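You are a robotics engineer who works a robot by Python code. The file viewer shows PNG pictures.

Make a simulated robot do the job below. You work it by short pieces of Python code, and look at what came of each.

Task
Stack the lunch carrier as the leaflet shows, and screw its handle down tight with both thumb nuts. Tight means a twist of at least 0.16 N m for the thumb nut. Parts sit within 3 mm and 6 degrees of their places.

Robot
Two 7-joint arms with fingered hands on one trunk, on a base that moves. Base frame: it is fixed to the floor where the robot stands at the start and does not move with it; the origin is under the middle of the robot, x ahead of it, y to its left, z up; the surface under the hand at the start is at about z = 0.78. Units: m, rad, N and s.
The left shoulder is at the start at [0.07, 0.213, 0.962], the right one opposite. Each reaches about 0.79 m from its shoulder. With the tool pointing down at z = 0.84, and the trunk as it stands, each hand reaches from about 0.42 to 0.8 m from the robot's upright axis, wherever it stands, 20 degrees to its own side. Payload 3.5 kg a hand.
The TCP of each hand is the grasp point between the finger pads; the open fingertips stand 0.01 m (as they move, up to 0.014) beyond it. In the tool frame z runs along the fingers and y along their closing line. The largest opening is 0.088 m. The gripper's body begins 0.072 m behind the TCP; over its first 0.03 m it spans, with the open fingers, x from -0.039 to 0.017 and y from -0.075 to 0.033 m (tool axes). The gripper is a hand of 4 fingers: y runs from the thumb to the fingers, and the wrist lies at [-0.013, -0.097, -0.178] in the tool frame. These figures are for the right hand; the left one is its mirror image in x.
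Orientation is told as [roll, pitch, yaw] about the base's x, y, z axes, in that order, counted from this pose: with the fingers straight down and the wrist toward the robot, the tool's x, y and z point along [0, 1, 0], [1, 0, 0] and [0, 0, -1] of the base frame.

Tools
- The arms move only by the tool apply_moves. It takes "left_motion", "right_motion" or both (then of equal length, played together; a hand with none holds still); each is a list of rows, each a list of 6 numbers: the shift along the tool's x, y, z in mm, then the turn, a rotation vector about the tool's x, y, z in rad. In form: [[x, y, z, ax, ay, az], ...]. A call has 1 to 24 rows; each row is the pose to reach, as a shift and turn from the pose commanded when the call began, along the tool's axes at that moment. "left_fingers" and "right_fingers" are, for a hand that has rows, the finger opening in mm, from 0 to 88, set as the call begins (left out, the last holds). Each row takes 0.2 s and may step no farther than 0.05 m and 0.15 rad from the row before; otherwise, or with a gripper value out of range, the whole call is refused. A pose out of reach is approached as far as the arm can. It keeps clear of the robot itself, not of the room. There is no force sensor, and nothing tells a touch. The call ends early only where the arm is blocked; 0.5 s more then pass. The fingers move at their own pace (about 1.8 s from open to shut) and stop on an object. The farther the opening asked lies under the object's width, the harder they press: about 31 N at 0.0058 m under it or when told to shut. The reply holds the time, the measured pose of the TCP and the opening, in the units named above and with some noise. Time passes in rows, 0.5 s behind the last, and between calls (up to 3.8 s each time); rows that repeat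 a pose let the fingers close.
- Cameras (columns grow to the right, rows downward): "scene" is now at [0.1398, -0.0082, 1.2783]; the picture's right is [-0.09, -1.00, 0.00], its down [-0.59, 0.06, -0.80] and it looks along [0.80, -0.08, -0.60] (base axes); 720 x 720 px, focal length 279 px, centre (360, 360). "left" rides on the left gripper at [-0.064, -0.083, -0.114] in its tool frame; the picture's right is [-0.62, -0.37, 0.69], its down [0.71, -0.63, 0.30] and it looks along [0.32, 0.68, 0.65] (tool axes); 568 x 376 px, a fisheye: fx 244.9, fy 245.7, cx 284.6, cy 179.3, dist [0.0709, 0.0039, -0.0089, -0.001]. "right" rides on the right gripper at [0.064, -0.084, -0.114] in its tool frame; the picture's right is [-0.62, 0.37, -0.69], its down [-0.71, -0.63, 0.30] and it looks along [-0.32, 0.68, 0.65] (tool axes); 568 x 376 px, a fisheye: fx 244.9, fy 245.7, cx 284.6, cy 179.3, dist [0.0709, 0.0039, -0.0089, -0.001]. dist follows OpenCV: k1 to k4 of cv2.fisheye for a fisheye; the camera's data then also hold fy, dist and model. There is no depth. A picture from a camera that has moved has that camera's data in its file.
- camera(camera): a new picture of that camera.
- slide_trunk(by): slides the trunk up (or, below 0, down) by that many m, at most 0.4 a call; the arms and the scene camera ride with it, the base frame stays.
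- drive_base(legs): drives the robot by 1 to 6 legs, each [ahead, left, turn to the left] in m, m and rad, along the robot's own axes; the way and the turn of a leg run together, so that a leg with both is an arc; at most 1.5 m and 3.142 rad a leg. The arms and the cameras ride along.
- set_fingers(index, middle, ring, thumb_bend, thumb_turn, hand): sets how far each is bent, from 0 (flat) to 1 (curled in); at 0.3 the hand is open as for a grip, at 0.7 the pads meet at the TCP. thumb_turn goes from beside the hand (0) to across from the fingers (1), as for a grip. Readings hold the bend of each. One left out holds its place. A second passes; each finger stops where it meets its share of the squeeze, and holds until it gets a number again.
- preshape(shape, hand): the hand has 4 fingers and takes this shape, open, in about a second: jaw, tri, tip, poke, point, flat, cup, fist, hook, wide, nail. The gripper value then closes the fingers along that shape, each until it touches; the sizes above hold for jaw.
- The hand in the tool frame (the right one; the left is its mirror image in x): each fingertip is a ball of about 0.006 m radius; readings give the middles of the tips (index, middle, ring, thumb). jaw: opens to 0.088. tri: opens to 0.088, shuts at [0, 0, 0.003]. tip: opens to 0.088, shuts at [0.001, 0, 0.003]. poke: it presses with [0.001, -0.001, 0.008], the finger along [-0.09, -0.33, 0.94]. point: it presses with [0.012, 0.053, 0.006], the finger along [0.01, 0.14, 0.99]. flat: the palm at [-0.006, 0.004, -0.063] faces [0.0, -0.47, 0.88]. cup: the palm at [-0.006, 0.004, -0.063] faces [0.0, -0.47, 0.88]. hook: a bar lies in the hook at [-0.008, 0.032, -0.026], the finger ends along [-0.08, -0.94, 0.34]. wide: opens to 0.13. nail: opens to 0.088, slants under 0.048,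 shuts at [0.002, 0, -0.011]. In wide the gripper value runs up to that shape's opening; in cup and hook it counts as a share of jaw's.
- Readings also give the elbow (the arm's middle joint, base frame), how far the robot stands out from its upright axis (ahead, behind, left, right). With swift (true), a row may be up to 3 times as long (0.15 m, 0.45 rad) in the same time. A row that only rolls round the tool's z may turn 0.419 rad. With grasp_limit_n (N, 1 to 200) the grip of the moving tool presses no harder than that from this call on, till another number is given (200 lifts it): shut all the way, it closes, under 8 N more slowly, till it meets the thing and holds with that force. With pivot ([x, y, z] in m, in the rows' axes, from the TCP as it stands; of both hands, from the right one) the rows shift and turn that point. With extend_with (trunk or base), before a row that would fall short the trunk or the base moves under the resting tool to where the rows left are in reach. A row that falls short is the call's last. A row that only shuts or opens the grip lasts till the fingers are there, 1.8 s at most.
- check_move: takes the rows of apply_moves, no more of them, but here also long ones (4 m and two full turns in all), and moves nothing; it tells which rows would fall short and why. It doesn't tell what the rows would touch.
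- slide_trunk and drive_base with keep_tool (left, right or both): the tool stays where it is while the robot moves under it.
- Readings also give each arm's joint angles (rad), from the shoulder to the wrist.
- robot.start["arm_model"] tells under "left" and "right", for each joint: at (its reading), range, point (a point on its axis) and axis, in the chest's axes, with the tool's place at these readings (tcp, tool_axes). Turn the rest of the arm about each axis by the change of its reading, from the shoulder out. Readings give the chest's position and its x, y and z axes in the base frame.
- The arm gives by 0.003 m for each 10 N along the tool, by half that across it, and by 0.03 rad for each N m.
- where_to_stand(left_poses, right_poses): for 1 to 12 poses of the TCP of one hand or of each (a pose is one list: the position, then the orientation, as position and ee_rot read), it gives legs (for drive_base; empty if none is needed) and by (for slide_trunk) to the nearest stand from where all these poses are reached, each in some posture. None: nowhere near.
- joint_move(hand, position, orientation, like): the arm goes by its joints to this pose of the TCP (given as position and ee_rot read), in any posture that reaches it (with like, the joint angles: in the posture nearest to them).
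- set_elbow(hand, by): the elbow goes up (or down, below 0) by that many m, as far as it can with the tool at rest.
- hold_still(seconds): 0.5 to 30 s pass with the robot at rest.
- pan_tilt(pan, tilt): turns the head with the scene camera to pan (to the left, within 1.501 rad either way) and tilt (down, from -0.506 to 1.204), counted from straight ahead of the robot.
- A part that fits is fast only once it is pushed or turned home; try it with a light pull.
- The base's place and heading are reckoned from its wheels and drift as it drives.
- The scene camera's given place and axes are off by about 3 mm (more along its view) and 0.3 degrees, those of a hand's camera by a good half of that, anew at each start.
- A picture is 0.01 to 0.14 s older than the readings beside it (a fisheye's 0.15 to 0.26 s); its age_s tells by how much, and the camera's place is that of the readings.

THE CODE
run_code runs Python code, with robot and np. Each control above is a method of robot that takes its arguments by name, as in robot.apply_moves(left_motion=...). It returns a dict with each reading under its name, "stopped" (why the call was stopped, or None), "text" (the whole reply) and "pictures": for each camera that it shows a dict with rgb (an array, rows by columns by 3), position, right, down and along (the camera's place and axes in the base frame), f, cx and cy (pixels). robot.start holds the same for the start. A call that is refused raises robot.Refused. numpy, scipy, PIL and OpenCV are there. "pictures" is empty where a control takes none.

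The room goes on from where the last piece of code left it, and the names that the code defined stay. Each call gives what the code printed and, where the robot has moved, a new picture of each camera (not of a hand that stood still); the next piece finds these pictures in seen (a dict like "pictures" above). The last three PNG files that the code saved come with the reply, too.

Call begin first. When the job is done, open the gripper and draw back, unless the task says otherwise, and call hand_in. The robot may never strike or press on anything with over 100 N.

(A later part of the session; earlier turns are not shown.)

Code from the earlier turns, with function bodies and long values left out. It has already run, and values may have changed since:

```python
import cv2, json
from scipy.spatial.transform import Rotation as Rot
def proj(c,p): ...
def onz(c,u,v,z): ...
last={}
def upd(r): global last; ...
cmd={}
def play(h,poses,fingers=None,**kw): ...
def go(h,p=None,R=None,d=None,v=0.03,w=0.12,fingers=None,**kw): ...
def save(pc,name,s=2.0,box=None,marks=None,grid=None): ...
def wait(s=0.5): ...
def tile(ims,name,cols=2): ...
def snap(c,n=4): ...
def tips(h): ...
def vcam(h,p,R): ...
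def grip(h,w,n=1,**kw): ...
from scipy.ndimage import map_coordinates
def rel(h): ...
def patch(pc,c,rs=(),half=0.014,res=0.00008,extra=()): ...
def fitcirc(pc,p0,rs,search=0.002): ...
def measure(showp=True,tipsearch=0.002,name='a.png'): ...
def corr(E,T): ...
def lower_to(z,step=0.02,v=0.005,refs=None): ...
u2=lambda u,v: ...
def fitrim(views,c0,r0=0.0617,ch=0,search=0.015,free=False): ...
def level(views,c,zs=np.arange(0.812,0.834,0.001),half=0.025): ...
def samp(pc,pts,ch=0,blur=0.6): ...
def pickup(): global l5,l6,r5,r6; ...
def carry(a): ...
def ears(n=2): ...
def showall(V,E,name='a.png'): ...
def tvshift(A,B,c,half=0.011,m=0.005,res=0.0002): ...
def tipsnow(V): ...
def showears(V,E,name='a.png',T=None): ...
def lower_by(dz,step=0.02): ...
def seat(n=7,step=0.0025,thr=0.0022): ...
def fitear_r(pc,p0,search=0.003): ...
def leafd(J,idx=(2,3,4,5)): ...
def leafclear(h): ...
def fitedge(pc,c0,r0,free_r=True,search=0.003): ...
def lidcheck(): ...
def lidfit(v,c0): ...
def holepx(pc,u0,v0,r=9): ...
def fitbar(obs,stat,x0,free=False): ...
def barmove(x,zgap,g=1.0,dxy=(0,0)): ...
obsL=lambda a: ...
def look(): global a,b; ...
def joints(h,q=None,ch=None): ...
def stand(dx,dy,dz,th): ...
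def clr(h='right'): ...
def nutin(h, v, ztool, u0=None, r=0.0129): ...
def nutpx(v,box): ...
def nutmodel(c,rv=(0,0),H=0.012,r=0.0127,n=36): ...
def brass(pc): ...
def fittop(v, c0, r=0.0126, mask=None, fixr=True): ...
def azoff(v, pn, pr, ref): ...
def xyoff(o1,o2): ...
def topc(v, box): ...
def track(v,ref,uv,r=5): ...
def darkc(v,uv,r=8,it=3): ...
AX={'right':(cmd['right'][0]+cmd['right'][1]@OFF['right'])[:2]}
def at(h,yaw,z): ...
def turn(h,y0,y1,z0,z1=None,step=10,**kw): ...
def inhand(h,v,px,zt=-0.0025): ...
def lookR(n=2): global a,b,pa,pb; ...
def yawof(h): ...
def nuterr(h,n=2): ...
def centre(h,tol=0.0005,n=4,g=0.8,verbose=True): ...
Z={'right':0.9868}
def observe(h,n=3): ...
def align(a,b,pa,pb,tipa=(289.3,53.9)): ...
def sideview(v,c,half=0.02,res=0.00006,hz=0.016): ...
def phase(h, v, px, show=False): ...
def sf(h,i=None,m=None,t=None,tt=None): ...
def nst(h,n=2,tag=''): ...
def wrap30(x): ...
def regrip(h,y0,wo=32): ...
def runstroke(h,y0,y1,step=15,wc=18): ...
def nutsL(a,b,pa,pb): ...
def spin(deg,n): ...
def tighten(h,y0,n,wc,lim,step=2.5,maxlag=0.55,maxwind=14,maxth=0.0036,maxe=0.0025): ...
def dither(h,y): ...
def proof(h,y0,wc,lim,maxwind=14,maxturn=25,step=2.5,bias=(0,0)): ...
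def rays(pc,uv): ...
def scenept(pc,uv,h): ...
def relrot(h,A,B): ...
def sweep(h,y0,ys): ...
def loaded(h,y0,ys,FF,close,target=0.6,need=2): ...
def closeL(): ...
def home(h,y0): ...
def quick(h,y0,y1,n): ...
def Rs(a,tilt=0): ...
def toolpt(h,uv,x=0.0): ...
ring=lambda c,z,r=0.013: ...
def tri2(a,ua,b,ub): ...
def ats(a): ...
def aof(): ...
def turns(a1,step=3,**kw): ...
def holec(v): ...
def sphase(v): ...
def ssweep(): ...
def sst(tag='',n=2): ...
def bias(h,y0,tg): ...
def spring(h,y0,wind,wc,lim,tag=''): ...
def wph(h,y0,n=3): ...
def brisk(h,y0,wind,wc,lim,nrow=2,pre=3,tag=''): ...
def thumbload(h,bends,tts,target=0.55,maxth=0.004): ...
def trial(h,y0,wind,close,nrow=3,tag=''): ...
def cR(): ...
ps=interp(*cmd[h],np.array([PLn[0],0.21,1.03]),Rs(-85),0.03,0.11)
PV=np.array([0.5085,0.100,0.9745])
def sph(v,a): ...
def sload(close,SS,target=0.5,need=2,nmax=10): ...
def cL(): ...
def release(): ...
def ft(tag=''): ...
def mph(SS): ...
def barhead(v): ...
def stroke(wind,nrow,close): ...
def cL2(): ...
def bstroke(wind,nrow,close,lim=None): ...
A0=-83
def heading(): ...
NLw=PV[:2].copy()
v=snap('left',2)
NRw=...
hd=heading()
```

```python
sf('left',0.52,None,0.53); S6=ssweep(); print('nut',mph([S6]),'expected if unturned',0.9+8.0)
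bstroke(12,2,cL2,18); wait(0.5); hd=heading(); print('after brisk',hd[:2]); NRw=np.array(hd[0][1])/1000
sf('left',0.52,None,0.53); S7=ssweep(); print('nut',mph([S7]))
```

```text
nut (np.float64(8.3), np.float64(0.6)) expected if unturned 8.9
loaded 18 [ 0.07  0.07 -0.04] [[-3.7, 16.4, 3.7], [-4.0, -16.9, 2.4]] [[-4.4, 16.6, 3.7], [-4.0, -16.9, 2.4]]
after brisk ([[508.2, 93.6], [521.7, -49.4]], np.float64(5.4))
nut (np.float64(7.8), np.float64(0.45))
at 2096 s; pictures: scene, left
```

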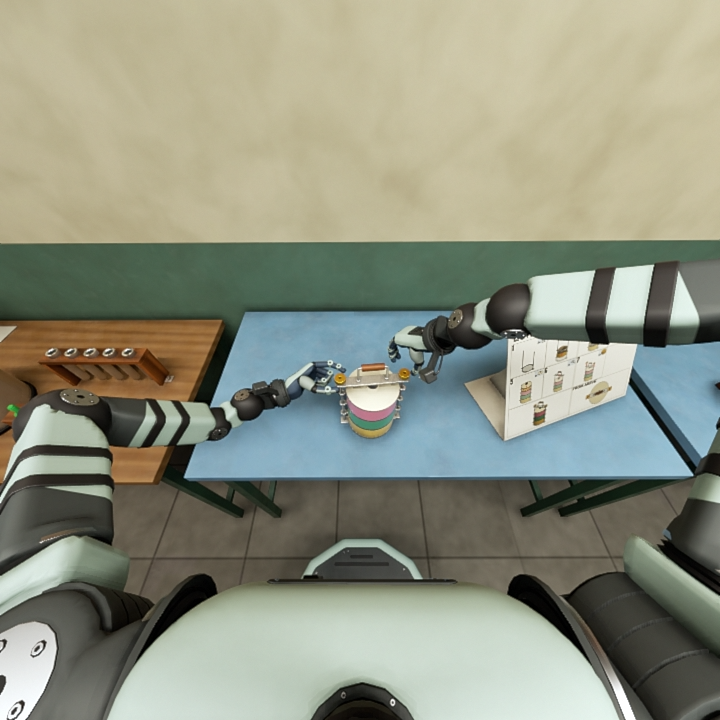

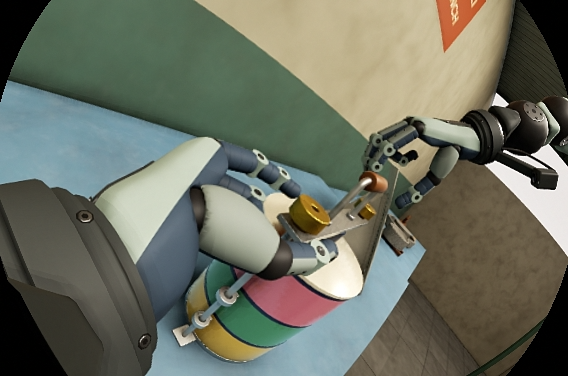

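```python
for lim,cl in ((24,cL2),(200,cL)):
    bstroke(14,2,cl,lim); wait(0.5); hd=heading(); print(lim,'after brisk',hd[:2]); NRw=np.array(hd[0][1])/1000; NLw=np.array(hd[0][0])/1000
    if hd[1]<3.5 or np.linalg.norm(NLw-[0.508,0.0937])>0.002: break
save(hd[2],'a.png',6,box=(290,340,450,470))
```

```text
loaded 24 [-0.28 -0.28 -0.22] [[-4.9, 17.3, 4.6], [-4.5, -16.5, 4.1]] [[-5.6, 15.6, 4.0], [-4.3, -16.9, 3.5]]
24 after brisk ([[508.3, 93.6], [521.2, -49.0]], np.float64(5.1))
loaded 200 [-0.22 -0.22 -0.22] [[-4.9, 17.8, 3.7], [-3.4, -16.2, 3.4]] [[-4.3, 16.7, 3.6], [-3.4, -16.2, 3.4]]
200 after brisk ([[508.2, 93.6], [521.3, -49.3]], np.float64(5.2))
at 2112 s; pictures: scene, left, a.png
```

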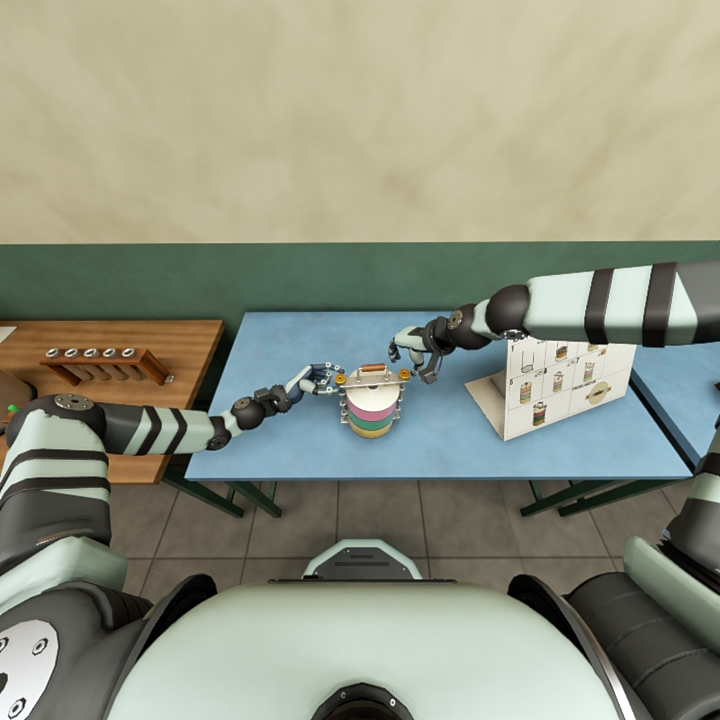

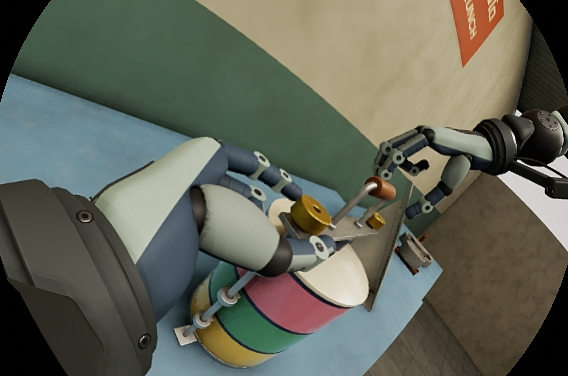

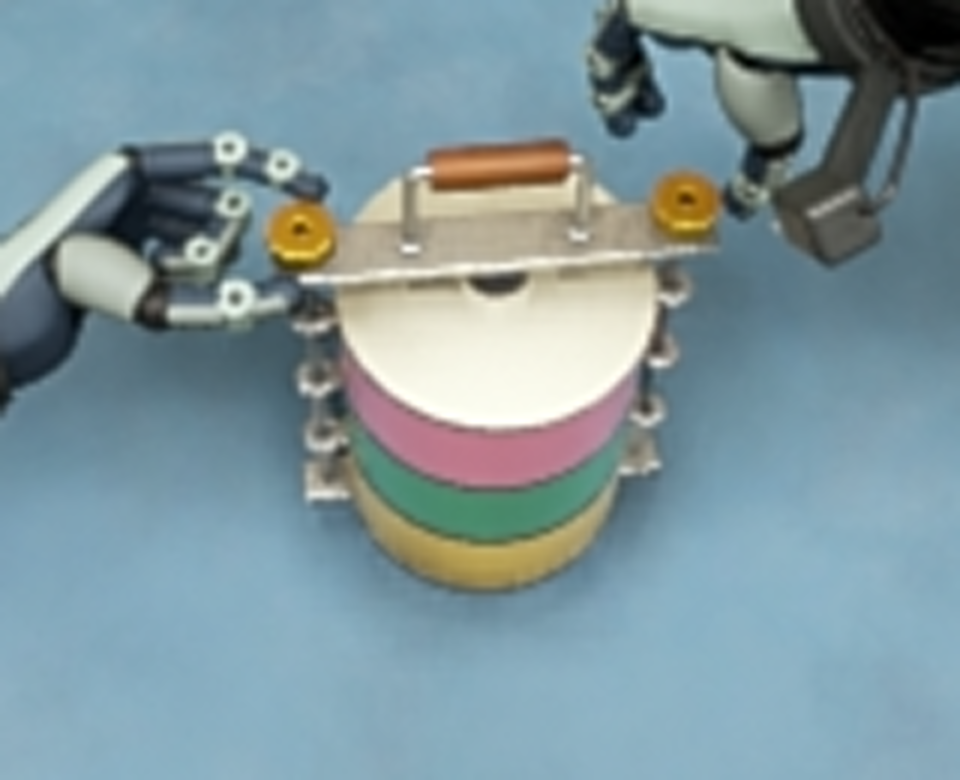

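```python
A0=-85
def lifttest(lim,close,dz=0.005):
    sf('left',0.53,None,0.54); turns(A0,grasp_limit_n=lim); wait(0.5); ims=[]
    def m(tag):
        v=snap('left',2); ims.append(v); px=darkc(v,m.px,7); m.px=px; T=(np.array(last['left_fingertips'])[[0,3]]*1000).round(1)
        vr=snap('right',2); pr=darkc(vr,m.pr,4); m.pr=pr
        print(lim,tag,'px',px,'seen from right',pr,'rel',rel('left')[0],rel('left')[1],T.tolist(),'sep %.1f'%(T[0,1]-T[1,1]))
    m.px=np.array([316.5,209.5]); m.pr=np.array([202.,68.])
    try:
        close(); wait(0.5); m('shut')
        go('left',d=[0,0,dz],v=0.002); wait(0.5); m('up  '); wait(1.5); m('+2 s')
        go('left',d=[0,0,-dz],v=0.002); wait(0.5); m('down')
    finally:
        release(); play('left',[ats(A0)])
    return ims
ims=lifttest(6,cL2); tile([save(v,None,4,box=(270,165,360,265)) for v in ims],'a.png',4)
```

```text
6 shut px [316.58 208.65] seen from right [202.28  67.05] rel [ 0.3  1.  -2.5] [-0.37  0.14 -0.13] [[-5.3, 18.0, 4.1], [-4.6, -16.8, 2.7]] sep 34.8
6 up   px [321.16 202.11] seen from right [202.03  67.09] rel [-0.5 -0.1 -2.4] [-0.39 -0.26 -0.19] [[-5.3, 18.0, 4.1], [-3.9, -15.4, 3.0]] sep 33.4
6 +2 s px [321.18 202.13] seen from right [202.16  67.03] rel [-0.4 -0.2 -2.4] [-0.38 -0.38 -0.19] [[-5.3, 18.0, 4.1], [-3.9, -15.4, 3.0]] sep 33.4
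6 down px [324.06 203.06] seen from right [202.36  67.07] rel [-0.3  0.6 -0.6] [-0.39 -0.32 -0.19] [[-6.1, 18.5, 4.5], [-5.9, -16.1, 3.7]] sep 34.6
at 2123 s; pictures: scene, left, a.png
```

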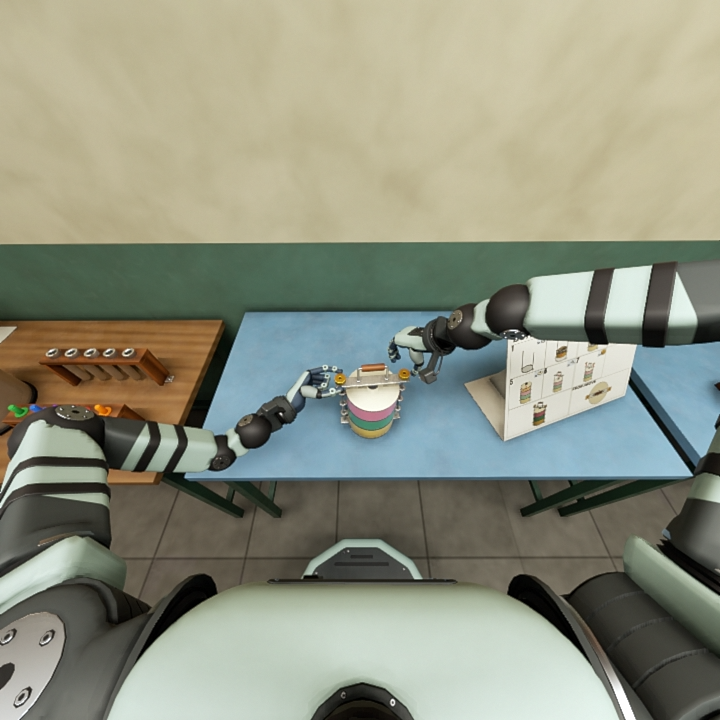

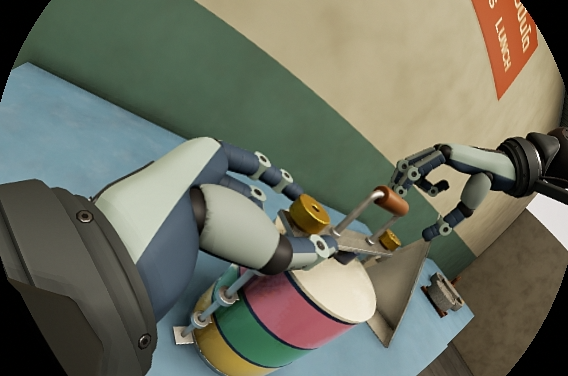

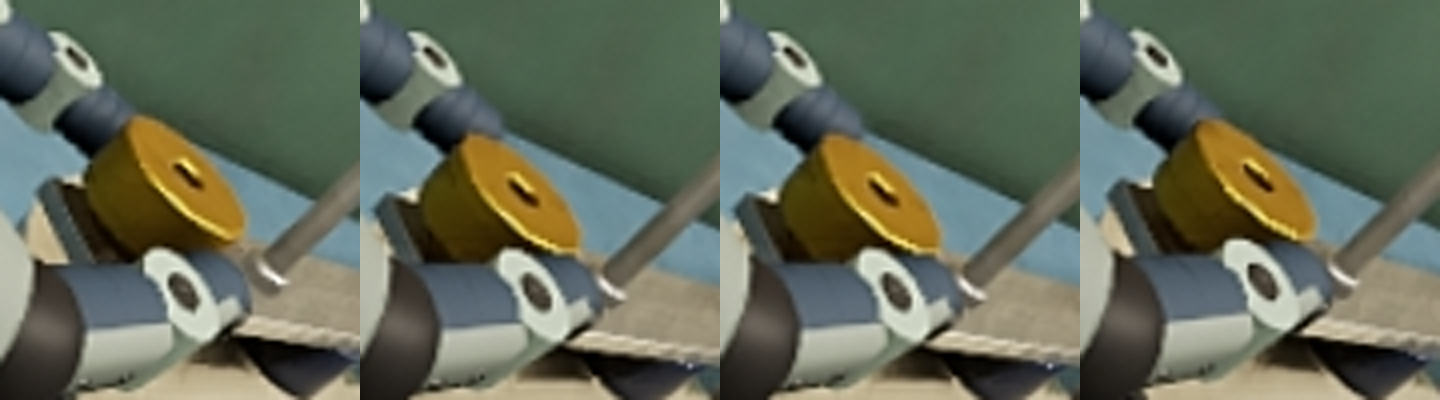

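```python
al=[]
for lim in (12,18,200):
    ims=lifttest(lim,cL2); al+=[save(v,None,3,box=(270,165,360,265)) for v in ims]
tile(al,'a.png',4)
```

```text
12 shut px [314.69 208.85] seen from right [202.17  67.02] rel [-0.6  1.1 -1.1] [-0.33 -0.32 -0.19] [[-3.9, 17.5, 4.1], [-4.5, -17.8, 3.1]] sep 35.3
12 up   px [311.68 213.54] seen from right [202.03  67.04] rel [ 0.4  0.9 -1.3] [-0.12 -0.07 -0.24] [[-4.5, 17.3, 4.6], [-1.3, -16.9, 3.8]] sep 34.2
12 +2 s px [311.37 213.61] seen from right [202.07  66.98] rel [ 0.4  0.9 -1.3] [-0.12 -0.07 -0.24] [[-4.5, 17.3, 4.6], [-1.3, -16.9, 3.8]] sep 34.2
12 down px [308.69 221.27] seen from right [202.24  67.02] rel [ 0.9  0.5 -0.3] [-0.23 -0.19 -0.13] [[-5.2, 17.1, 4.3], [-4.8, -17.5, 2.9]] sep 34.6
18 shut px [316.25 209.56] seen from right [202.27  67.14] rel [-0.3  1.  -1.1] [-0.24 -0.02 -0.24] [[-5.8, 17.2, 3.2], [-3.6, -17.0, 3.3]] sep 34.2
18 up   px [312.26 213.01] seen from right [202.08  67.11] rel [ 0.5  1.2 -1.9] [-0.24 -0.02 -0.13] [[-5.8, 17.2, 3.2], [-1.3, -16.0, 2.8]] sep 33.2
18 +2 s px [312.13 213.14] seen from right [202.36  67.13] rel [ 0.6  1.1 -1.9] [-0.24 -0.02 -0.13] [[-5.8, 17.2, 3.2], [-1.3, -16.0, 2.8]] sep 33.2
18 down px [307.58 218.  ] seen from right [202.58  67.2 ] rel [-1.3  0.8  0.4] [-0.28 -0.2  -0.13] [[-6.3, 18.1, 3.5], [-4.7, -15.9, 3.3]] sep 34.0
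200 shut px [316.17 208.58] seen from right [202.28  67.17] rel [-0.4  1.8 -1.4] [-0.17 -0.13 -0.02] [[-4.9, 16.1, 3.9], [-4.3, -16.1, 2.7]] sep 32.2
200 up   px [312.71 212.62] seen from right [202.21  67.09] rel [ 1.5  1.7 -3.4] [-0.19  0.04 -0.13] [[-4.9, 16.1, 3.9], [-1.7, -16.3, 3.2]] sep 32.4
200 +2 s px [312.41 213.02] seen from right [202.45  67.08] rel [ 1.7  1.6 -3.3] [-0.18 -0.02 -0.13] [[-4.9, 16.1, 3.9], [-1.7, -16.3, 3.2]] sep 32.4
200 down px [308.15 216.99] seen from right [202.75  67.23] rel [ 0.2  0.7 -0.7] [-0.29 -0.14 -0.19] [[-5.9, 17.4, 3.7], [-4.3, -15.8, 3.2]] sep 33.2
at 2153 s; pictures: scene, a.png
```

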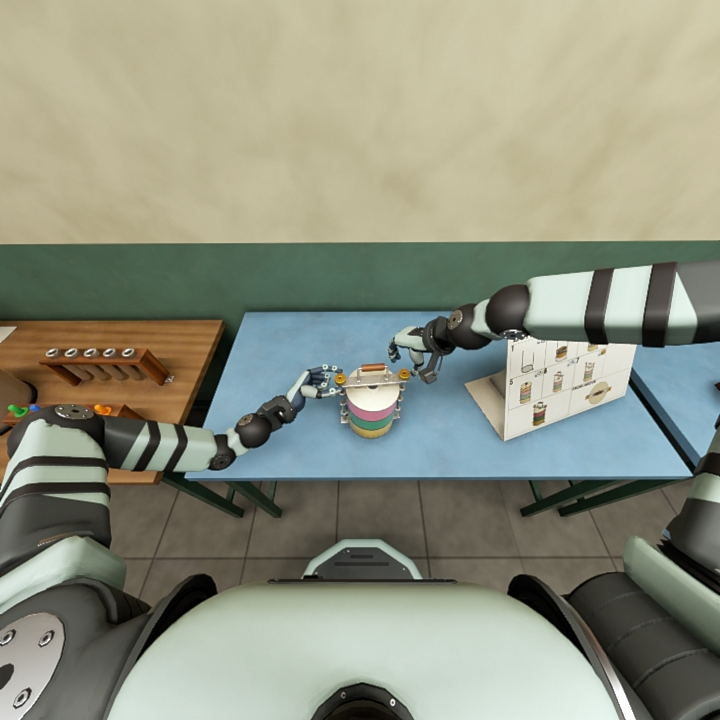

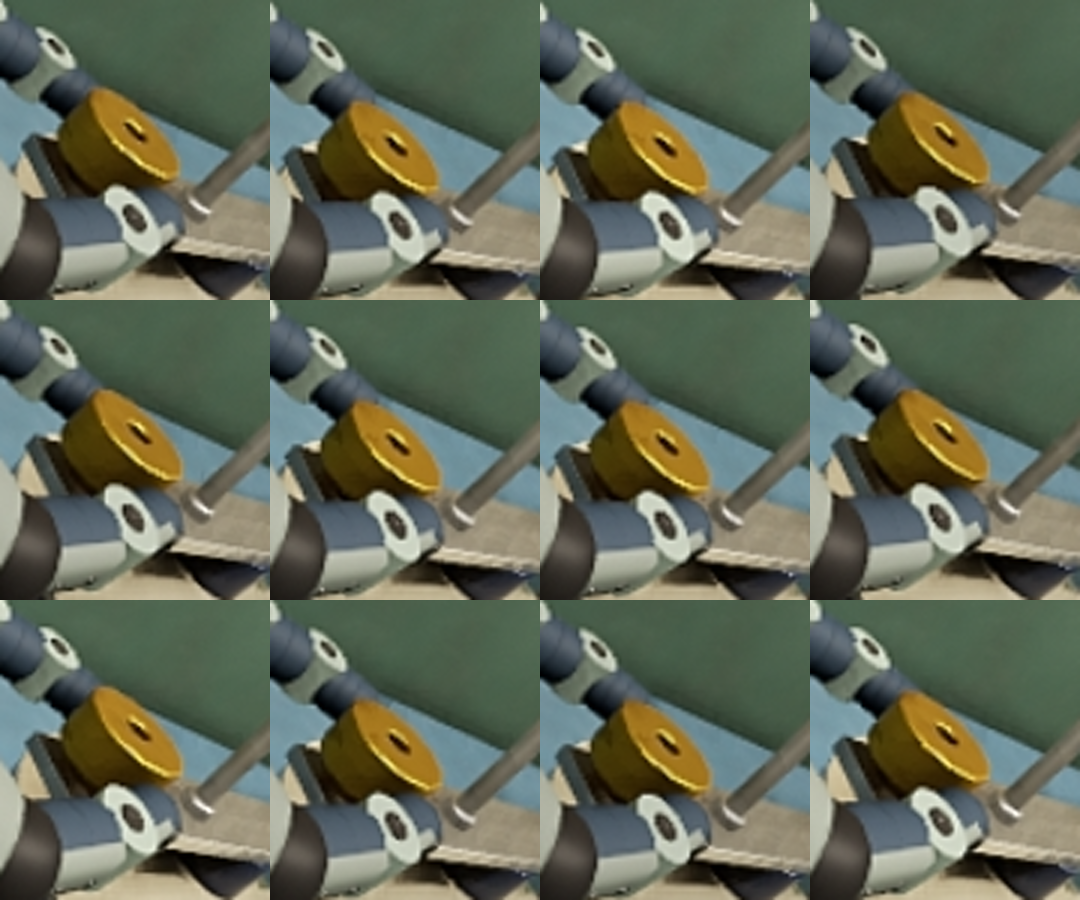

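```python
h='left'; sf('left',0.5,None,0.51); go(h,d=-0.035*cmd[h][1][:,2],v=0.012)
upd(robot.preshape(shape='tip',hand='left')); grip(h,42,6,grasp_limit_n=20)
PV[2]=0.9785; PV[0]+=0.0005; A0=-78
go(h,p=ats(A0)[0]-0.03*Rs(A0)[:,2],R=Rs(A0),v=0.012); go(h,*ats(A0),v=0.008)
# right hand back on its nut as the steady
r='right'; AX[r]=AX[r]+cmd[r][1][:2,:2]@np.array([-0.002,-0.0005]); y=yawof(r)
turn(r,y,y,1.0178,1.0); turn(r,y,y,1.0,0.99); turn(r,y,y,0.99,Z[r]); wait(0.5); regrip(r,40); wait(0.5); nst(r,3,'open')
grip(r,26,2,grasp_limit_n=24); sf(r,0.59,0.59,0.585); sf(r,0.62,0.62,0.61); wait(0.5); nst(r,2,'steady')
V2=snap('left',3); vr2=snap('right',3)
a=save(V2,None,6,box=(240,150,380,290),marks=[tips('left')[[0,3]]],grid=20)
b=save(vr2,None,6,box=(160,0,300,110),marks=[tips('left')[[0,3]]],grid=20)
tile([a,b],'a.png',2); print(rel(h))
```

```text
open r yaw 40.0 e [0.5 0.1] ph 8.8 world 18.8 (a0.13 n122) lag 0.05 rel [-0.2  0.7 -0.2] w 0.0326 [0.55, 0.55, 0.95, 0.55, 1.0] x [6.7, -7.0, 0.9]
steady r yaw 40.0 e [ 0.7 -1.4] ph 11.4 world 21.4 (a0.14 n86) lag -0.07 rel [0.2 1.3 0.3] w 0.0181 [0.61, 0.62, 0.95, 0.65, 1.0] x [5.3, -9.3, 0.1]
(array([-0.3,  1. , -0.3]), array([-0.29, -0.06, -0.43]))
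at 2170 s; pictures: scene, right, left, a.png
```

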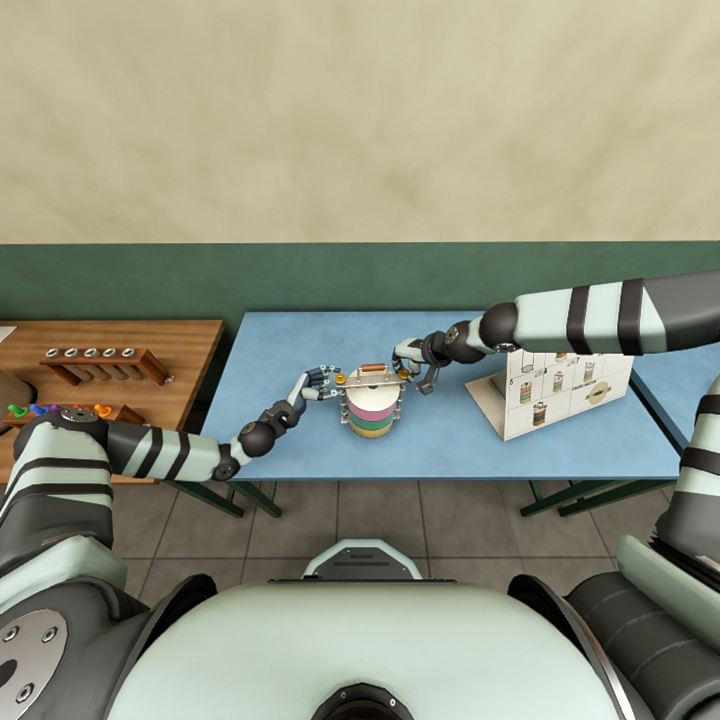

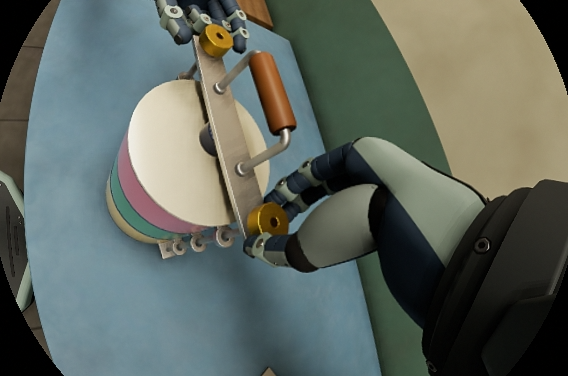

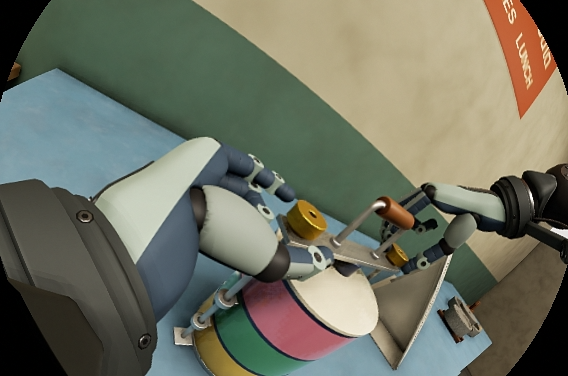

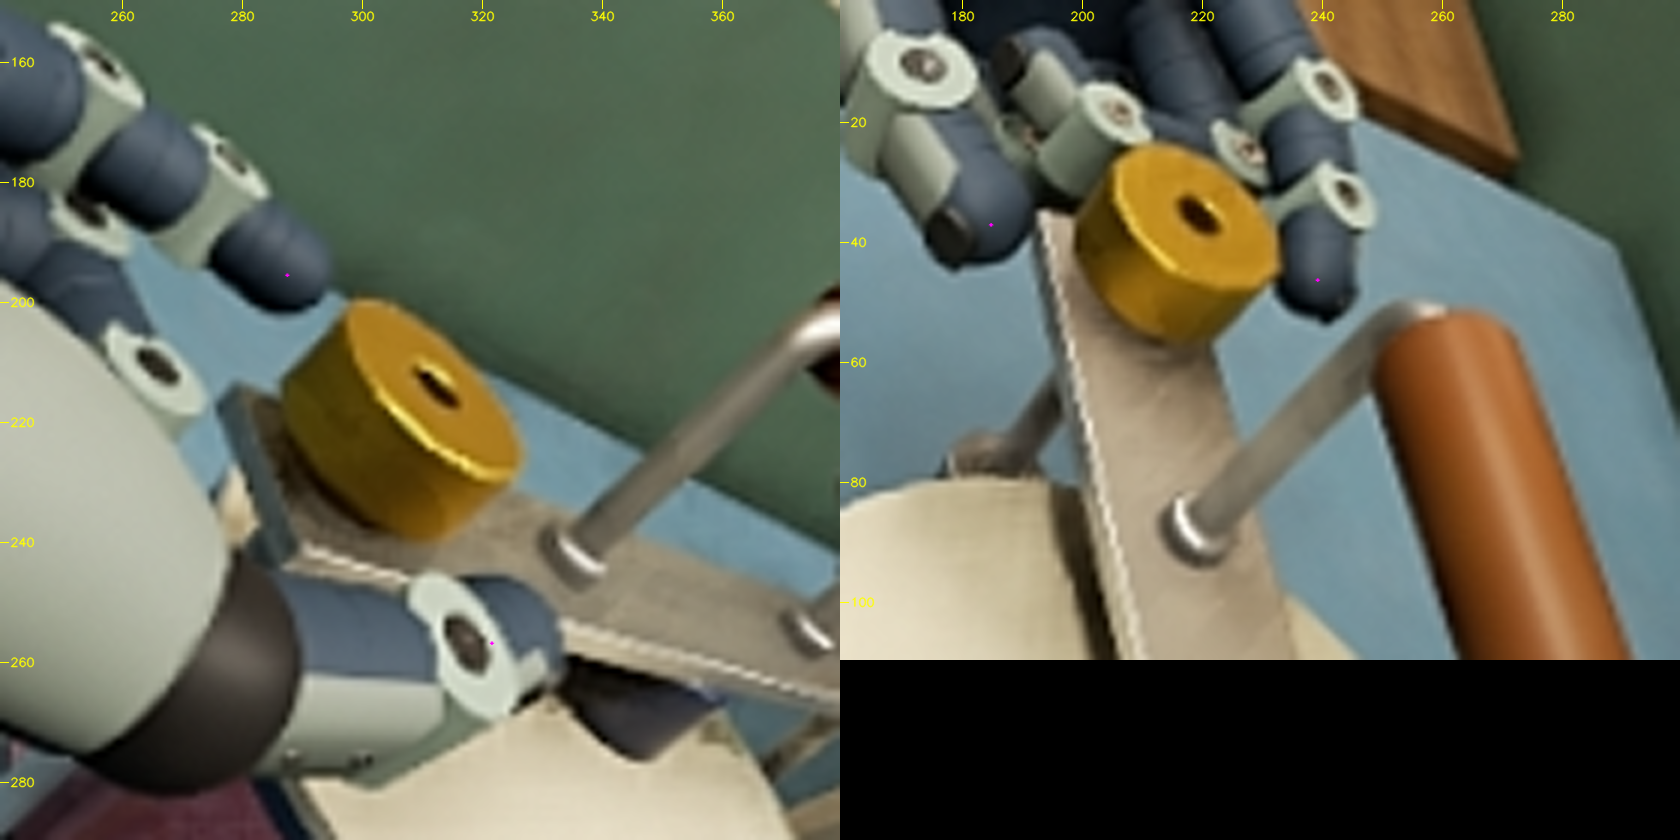

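```python
PS=np.array([312.5,214.0]); exec(SPH:=src_sph) if False else None
import linecache
def sphase(v,zt=0.0095):
    px=holec(v); vv=dict(vcam('left',np.zeros(3),Rs(-90))); vv['rgb']=v['rgb']
    c=onz(vv,px[0],px[1],zt); d=(c-np.array(vv['position']))[:2]; az=np.arctan2(d[1],d[0])
    g=cv2.GaussianBlur(v['rgb'].astype(np.float32),(0,0),0.5); B=(g[...,0]+g[...,1])/2-g[...,2]
    rr=np.arange(0.008,0.0185,0.0001); TH=[];RR=[]
    for th in az+np.radians(np.arange(-88,89,1.5)):
        uv=proj(vv,np.c_[c[0]+rr*np.cos(th),c[1]+rr*np.sin(th),0*rr+zt]); s=map_coordinates(B,[uv[:,1],uv[:,0]],order=3,prefilter=False)
        if s[:8].min()<40 or s[-8:].mean()>20: continue
        gr=np.clip(-np.gradient(s),0,None)**2; TH.append(th); RR.append((gr*rr).sum()/gr.sum())
    TH,RR=map(np.array,(TH,RR))
    A=np.c_[np.ones(len(TH)),np.cos(TH),np.sin(TH),np.cos(2*TH),np.sin(2*TH),np.cos(3*TH),np.sin(3*TH),np.cos(12*TH),np.sin(12*TH)]; w=np.ones(len(TH)); reg=np.diag([1e-3,.02,.02,.1,.1,.2,.2,0,0])
    for _ in range(4):
        x=np.linalg.solve((A*w[:,None]).T@A+reg**2,(A*w[:,None]).T@(RR-0.0128)); r=RR-0.0128-A@x; w=1/(1+(r/0.0002)**2)
    return round(np.degrees(np.arctan2(x[-1],x[-2]))/12%30,1),round(np.hypot(x[-1],x[-2])*1000,3),len(TH),px,(c[:2]*1000).round(1)
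AS=A0-2.5*np.arange(1,9); T1=ssweep(); T2=ssweep(); print('nut',mph([T1]),mph([T2])); print(np.round([[S[k][0] for k in range(len(AS))] for S in (T1,T2)],2))
def tipsmm(): return (np.array(last['left_fingertips'])[[0,3]]*1000).round(1)
def popped():
    T=tipsmm(); return T[0,1]-T[1,1]<25.5
def tload(lim,wc,SS,target=0.5,nmax=8):
    turns(A0+3,5); turns(A0); grip('left',30,3); wait(0.5); ims=[snap('left',1)]; rims=[snap('right',1)]; rec=[]
    try:
        grip('left',wc,4,grasp_limit_n=lim); ft('shut')
        for k,a in enumerate(AS[:nmax]):
            T=tipsmm()
            if popped() or T[:,0].min()<-6.5 or T[1,0]>2.5: print('stop',T.tolist()); break
            play('left',[ats(a)]); r1=rel('left')[1][2]; T=tipsmm()
            if popped() or T[:,0].min()<-6.5 or T[1,0]>2.5: print('stop',T.tolist()); break
            wait(0.5); v=snap('left',1); ims.append(v); rims.append(snap('right',1)); b=np.mean([S[k][0] for S in SS])
            cam=np.mean([relrot('left',S[k][1],v)[0] for S in SS],0); rl=rel('left')[1][2]-b; T=tipsmm(); rec.append(cam[2])
            print('turn %4.1f give cam'%(A0-a),cam.round(2),'read %.2f (first %.2f) -> %.2f N m'%(rl,r1-b,np.radians(cam[2])/0.03),'ph %.1f (a%.2f)'%sph(v,a),'px',holec(v),T.tolist())
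            if len(rec)>=2 and np.mean(rec[-2:])>target: print('enough twist'); break
    finally:
        if popped(): print('POPPED: lifting before opening'); go('left',d=[0,0,0.022],v=0.008)
        grip('left',32,3)
    wait(0.5); ims.append(snap('left',2)); rims.append(snap('right',1)); print('open',rel('left'))
    tile([save(v,None,4,box=(265,168,355,268)) for v in ims],'a.png',5); tile([save(v,None,4,box=(170,0,260,80)) for v in rims],'b.png',5)
tload(16,19,(T1,T2))
```

```text
nut (np.float64(7.1), np.float64(0.64)) (np.float64(7.5), np.float64(0.76))
[[-0.39  0.16 -0.2  -0.34 -0.13 -0.04 -0.06 -0.19]
 [-0.05 -0.24 -0.37  0.12 -0.13 -0.27 -0.   -0.14]]
shut [[0.0, 16.6, 4.4], [0.1, -15.9, 4.2]] sep 32.5 0.0197 [0.6, 1.0, 1.0, 0.61, 1.0] (array([-0.1,  1. , -1.1]), array([-0.28, -0.12,  0.15]))
turn  2.5 give cam [-0.1  -0.07  0.2 ] read 0.35 (first 0.23) -> 0.12 N m ph 7.4 (a0.05) px [313.5  212.83] [[-0.3, 17.1, 3.4], [0.0, -16.0, 1.3]]
turn  5.0 give cam [-0.08 -0.12 -0.16] read -0.08 (first -0.20) -> -0.10 N m ph 8.0 (a0.12) px [314.09 212.39] [[-0.3, 17.1, 3.4], [-0.8, -16.0, 1.9]]
turn  7.5 give cam [-0.12 -0.12  0.11] read 0.20 (first 0.20) -> 0.07 N m ph 8.4 (a0.07) px [314.2  212.25] [[-0.3, 17.1, 3.4], [0.0, -15.7, 2.1]]
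turn 10.0 give cam [-0.18 -0.05  0.1 ] read 0.23 (first 0.23) -> 0.06 N m ph 7.8 (a0.09) px [314.7  212.61] [[0.0, 16.2, 3.7], [0.0, -15.7, 2.1]]
turn 12.5 give cam [0.22 0.21 0.46] read 0.40 (first 0.29) -> 0.27 N m ph 10.2 (a0.08) px [314.99 213.21] [[-0.4, 15.4, 3.5], [0.0, -15.7, 2.1]]
turn 15.0 give cam [0.11 0.09 0.22] read 0.23 (first 0.46) -> 0.13 N m ph 26.0 (a0.01) px [315.06 213.42] [[-0.4, 15.4, 3.5], [-0.5, -17.1, 2.5]]
turn 17.5 give cam [0.15 0.02 0.16] read 0.09 (first 0.14) -> 0.09 N m ph 5.5 (a0.07) px [315.5  213.48] [[-0.4, 15.4, 3.5], [-0.1, -16.3, 2.1]]
turn 20.0 give cam [ 0.09 -0.02  0.44] read 0.48 (first 0.48) -> 0.26 N m ph 5.9 (a0.11) px [315.9  213.79] [[-0.4, 15.4, 3.5], [-0.1, -16.8, 2.0]]
open (array([-1.7,  1.3, -0.4]), array([-0.16,  0.2 ,  0.04]))
at 2209 s; pictures: scene, left, a.png, b.png
```

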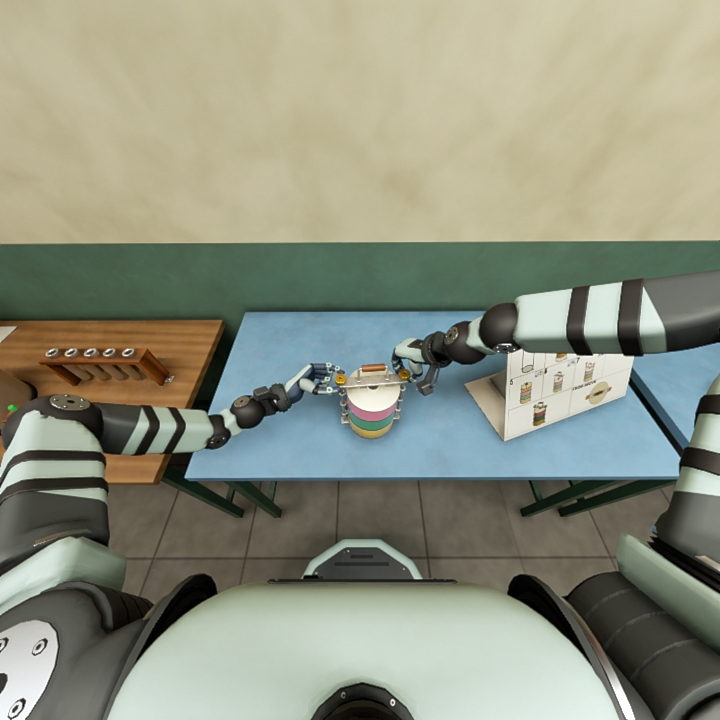

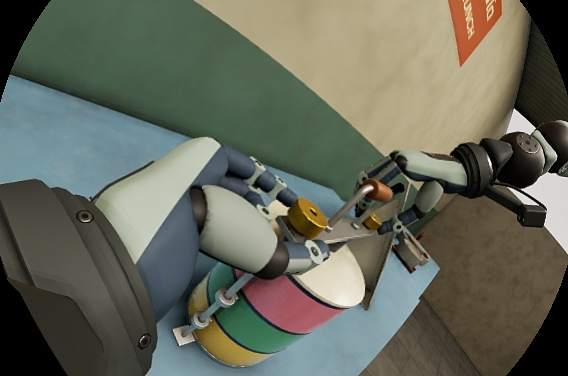

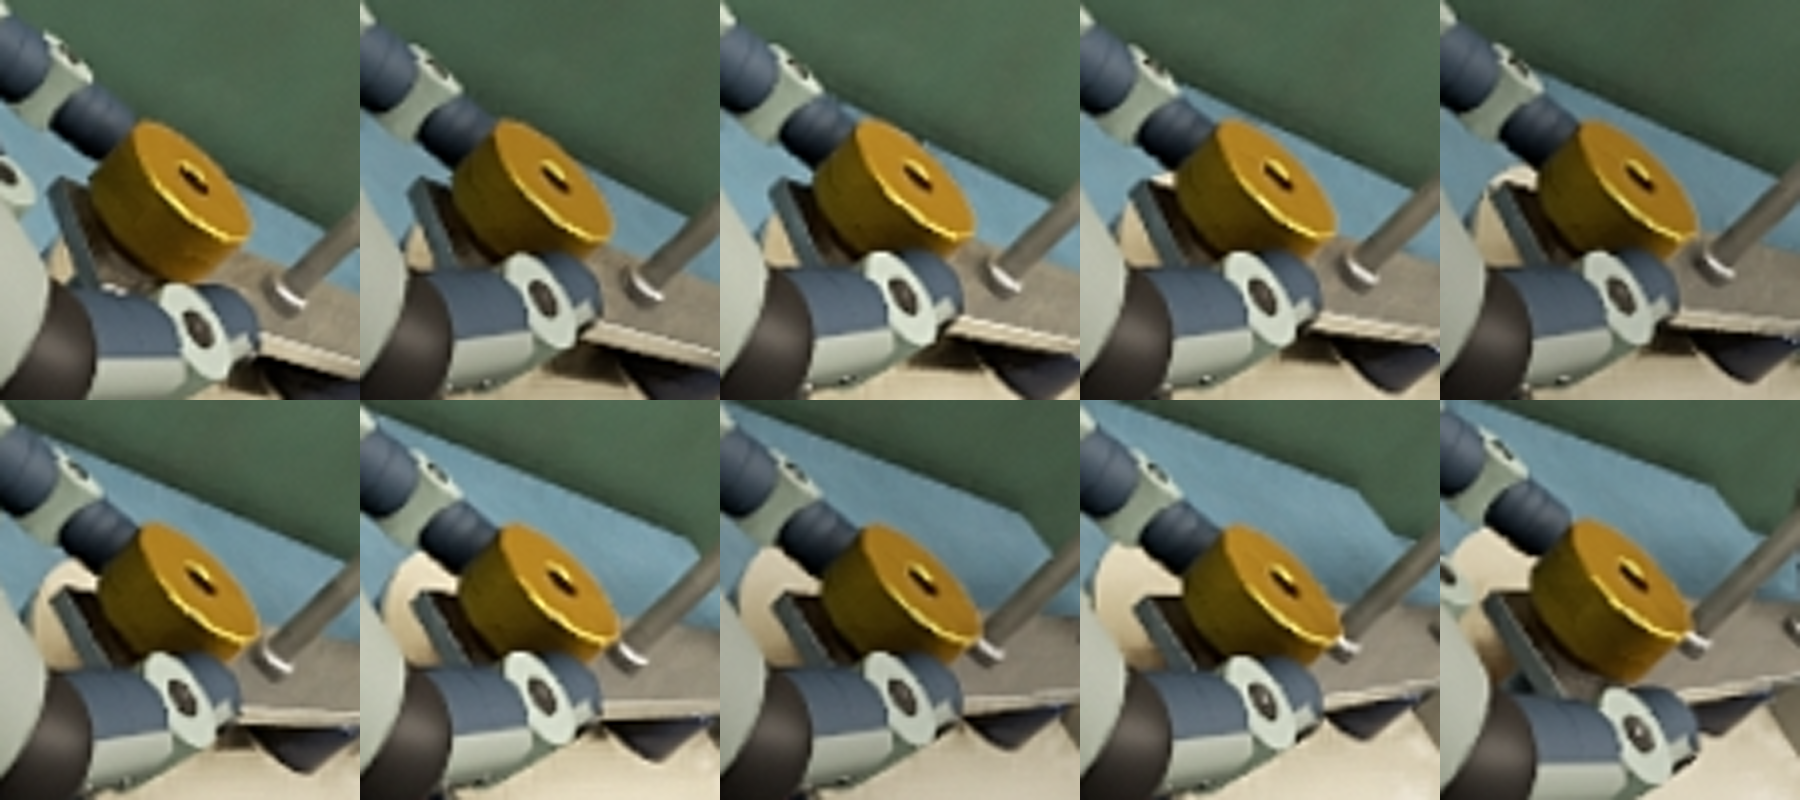

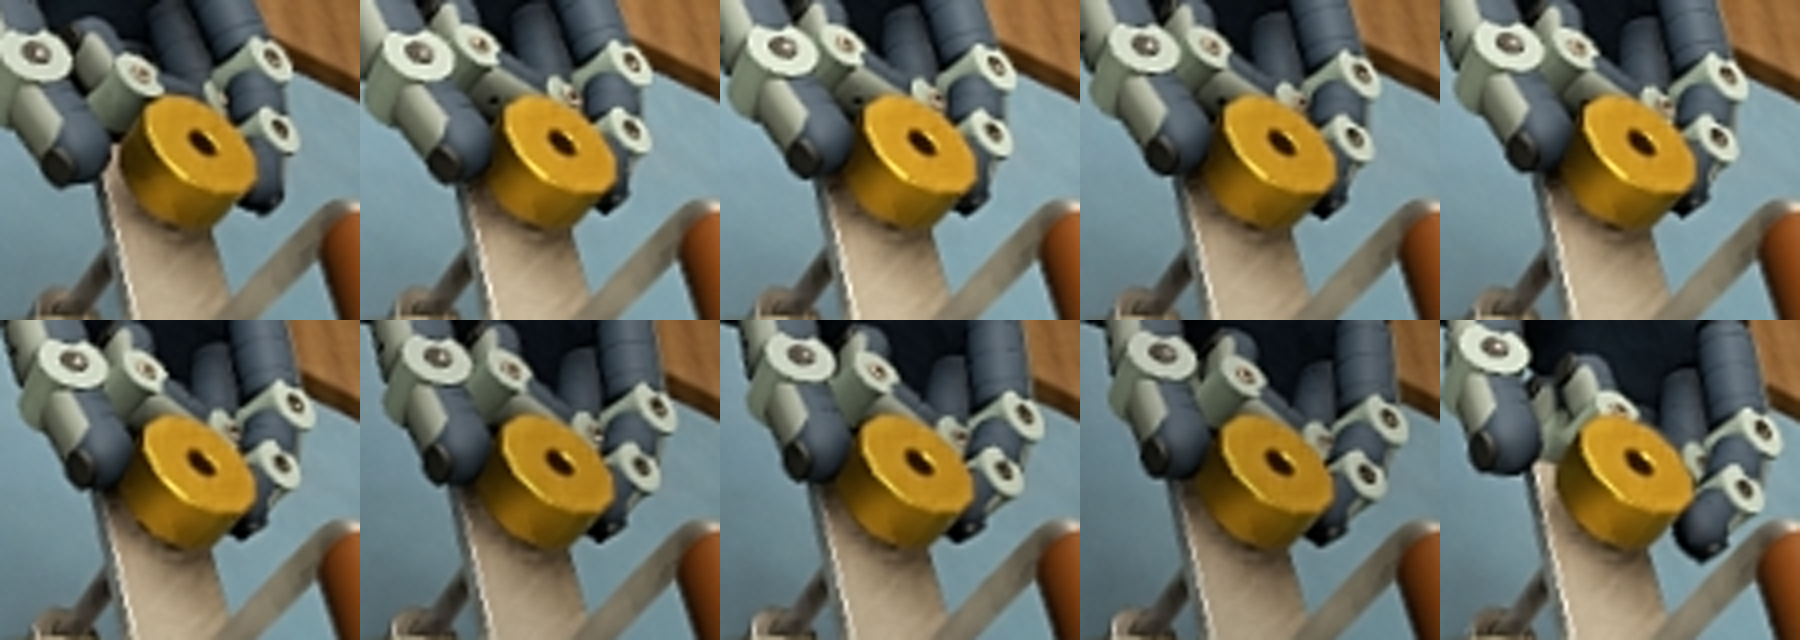

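```python
grip('left',38,2); T3=ssweep(); print('nut',mph([T3]))
tload(24,16,(T1,T2,T3),target=0.55)
grip('left',38,2); T4=ssweep(); print('nut',mph([T4])); nst('right',2,'steady')
```

```text
nut (np.float64(8.4), np.float64(0.52))
shut [[-1.5, 15.1, 3.3], [0.2, -14.3, 2.1]] sep 29.4 0.0201 [0.62, 1.0, 1.0, 0.6, 1.0] (array([-0.9,  2.8, -2. ]), array([-0.05,  0.17, -0.08]))
turn  2.5 give cam [0.01 0.03 0.05] read -0.02 (first -0.02) -> 0.03 N m ph 2.0 (a0.08) px [310.83 217.4 ] [[-1.5, 15.1, 3.3], [-0.1, -15.0, 2.2]]
turn  5.0 give cam [-0.11  0.16  0.19] read 0.25 (first 0.31) -> 0.11 N m ph 10.7 (a0.01) px [311.32 216.93] [[0.7, 14.8, 3.9], [0.0, -14.9, 2.2]]
turn  7.5 give cam [-0.06 -0.4   0.44] read 0.53 (first 0.47) -> 0.25 N m ph 7.4 (a0.11) px [316.03 214.94] [[-5.6, 13.8, 3.1], [-2.7, -15.2, 2.7]]
stop [[0.0, 12.4, 1.6], [-1.8, -11.7, 1.1]]
POPPED: lifting before opening
open (array([ 0.3,  1. , -2.2]), array([-0.29, -0.24, -0.17]))
nut (np.float64(13.6), np.float64(1.05))
steady r yaw 40.0 e [-2.3 -2.5] ph 9.9 world 19.9 (a0.11 n98) lag 0.05 rel [-0.   1.1  0.7] w 0.0186 [0.62, 0.63, 0.95, 0.54, 1.0] x [3.9, -9.1, -1.1]
at 2246 s; pictures: scene, left, a.png, b.png
```

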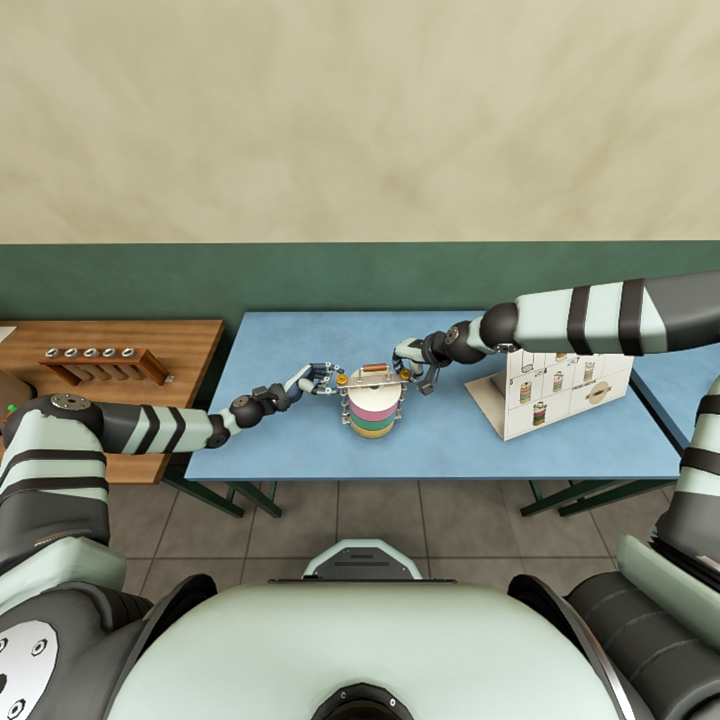

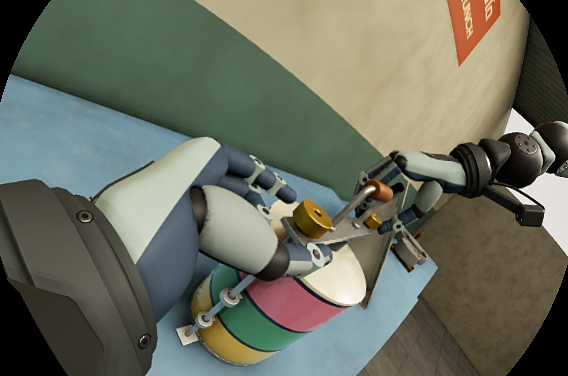

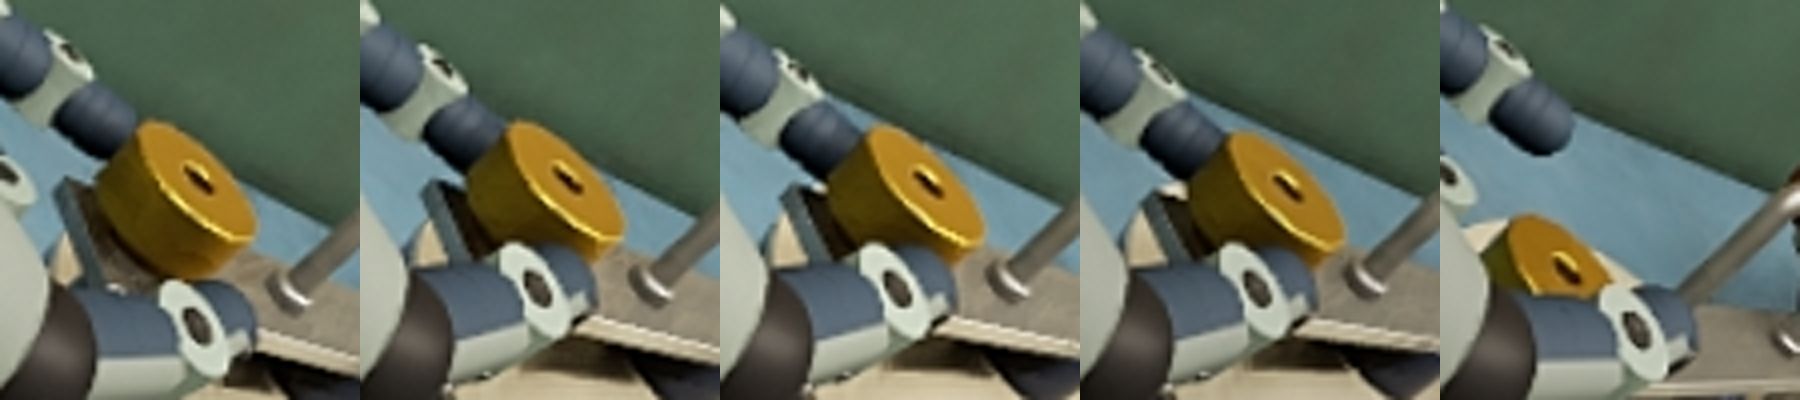

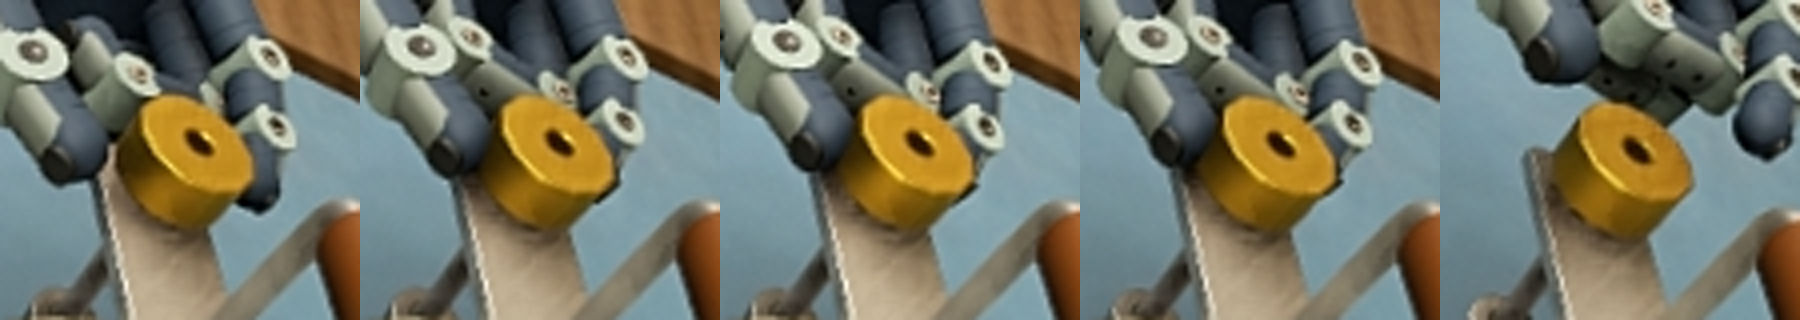

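```python
def sidecentre(tgt,zt=0.0095,n=3):
    global PS
    vv=vcam('left',np.zeros(3),Rs(-90))
    for i in range(n):
        turns(A0+3,5); turns(A0); wait(0.5); v=snap('left',3)
        w=v['rgb'].astype(float); m=np.zeros(w.shape[:2],bool); m[185:245,285:345]=True
        m&=(w[...,0]>150)&(w[...,0]-w[...,2]>100); Y,X=np.nonzero(m); PS=np.array([X.mean(),Y.mean()-1]); px=darkc(v,PS,5); PS=px
        d=Rs(-90).T@(onz(vv,*px,zt)-onz(vv,*tgt,zt)); print('hole',px,'off (tool y,z) mm',(d[1:]*1000).round(1))
        if np.linalg.norm(d)<0.001: break
        PV[:2]+=(Rs(A0)@d)[:2]*0.8
    return v
v=sidecentre((310.5,213.5)); print(PV)
T4=ssweep(); T5=ssweep(); print('nut',mph([T4]),mph([T5])); NLw=PV[:2].copy(); NRw=AX['right'].copy(); print(heading()[:2])
save(v,'a.png',6,box=(240,150,380,290),marks=[PS],grid=20)
```

```text
hole [318.91 215.35] off (tool y,z) mm [1.  9.5]
hole [311.7  213.39] off (tool y,z) mm [0.5 1.6]
hole [311.63 214.06] off (tool y,z) mm [-0.2  1. ]
[0.5116 0.0886 0.9785]
nut (np.float64(7.9), np.float64(0.56)) (np.float64(7.8), np.float64(0.31))
([[507.3, 89.7], [521.0, -51.8]], np.float64(5.5))
at 2272 s; pictures: scene, left, a.png
```

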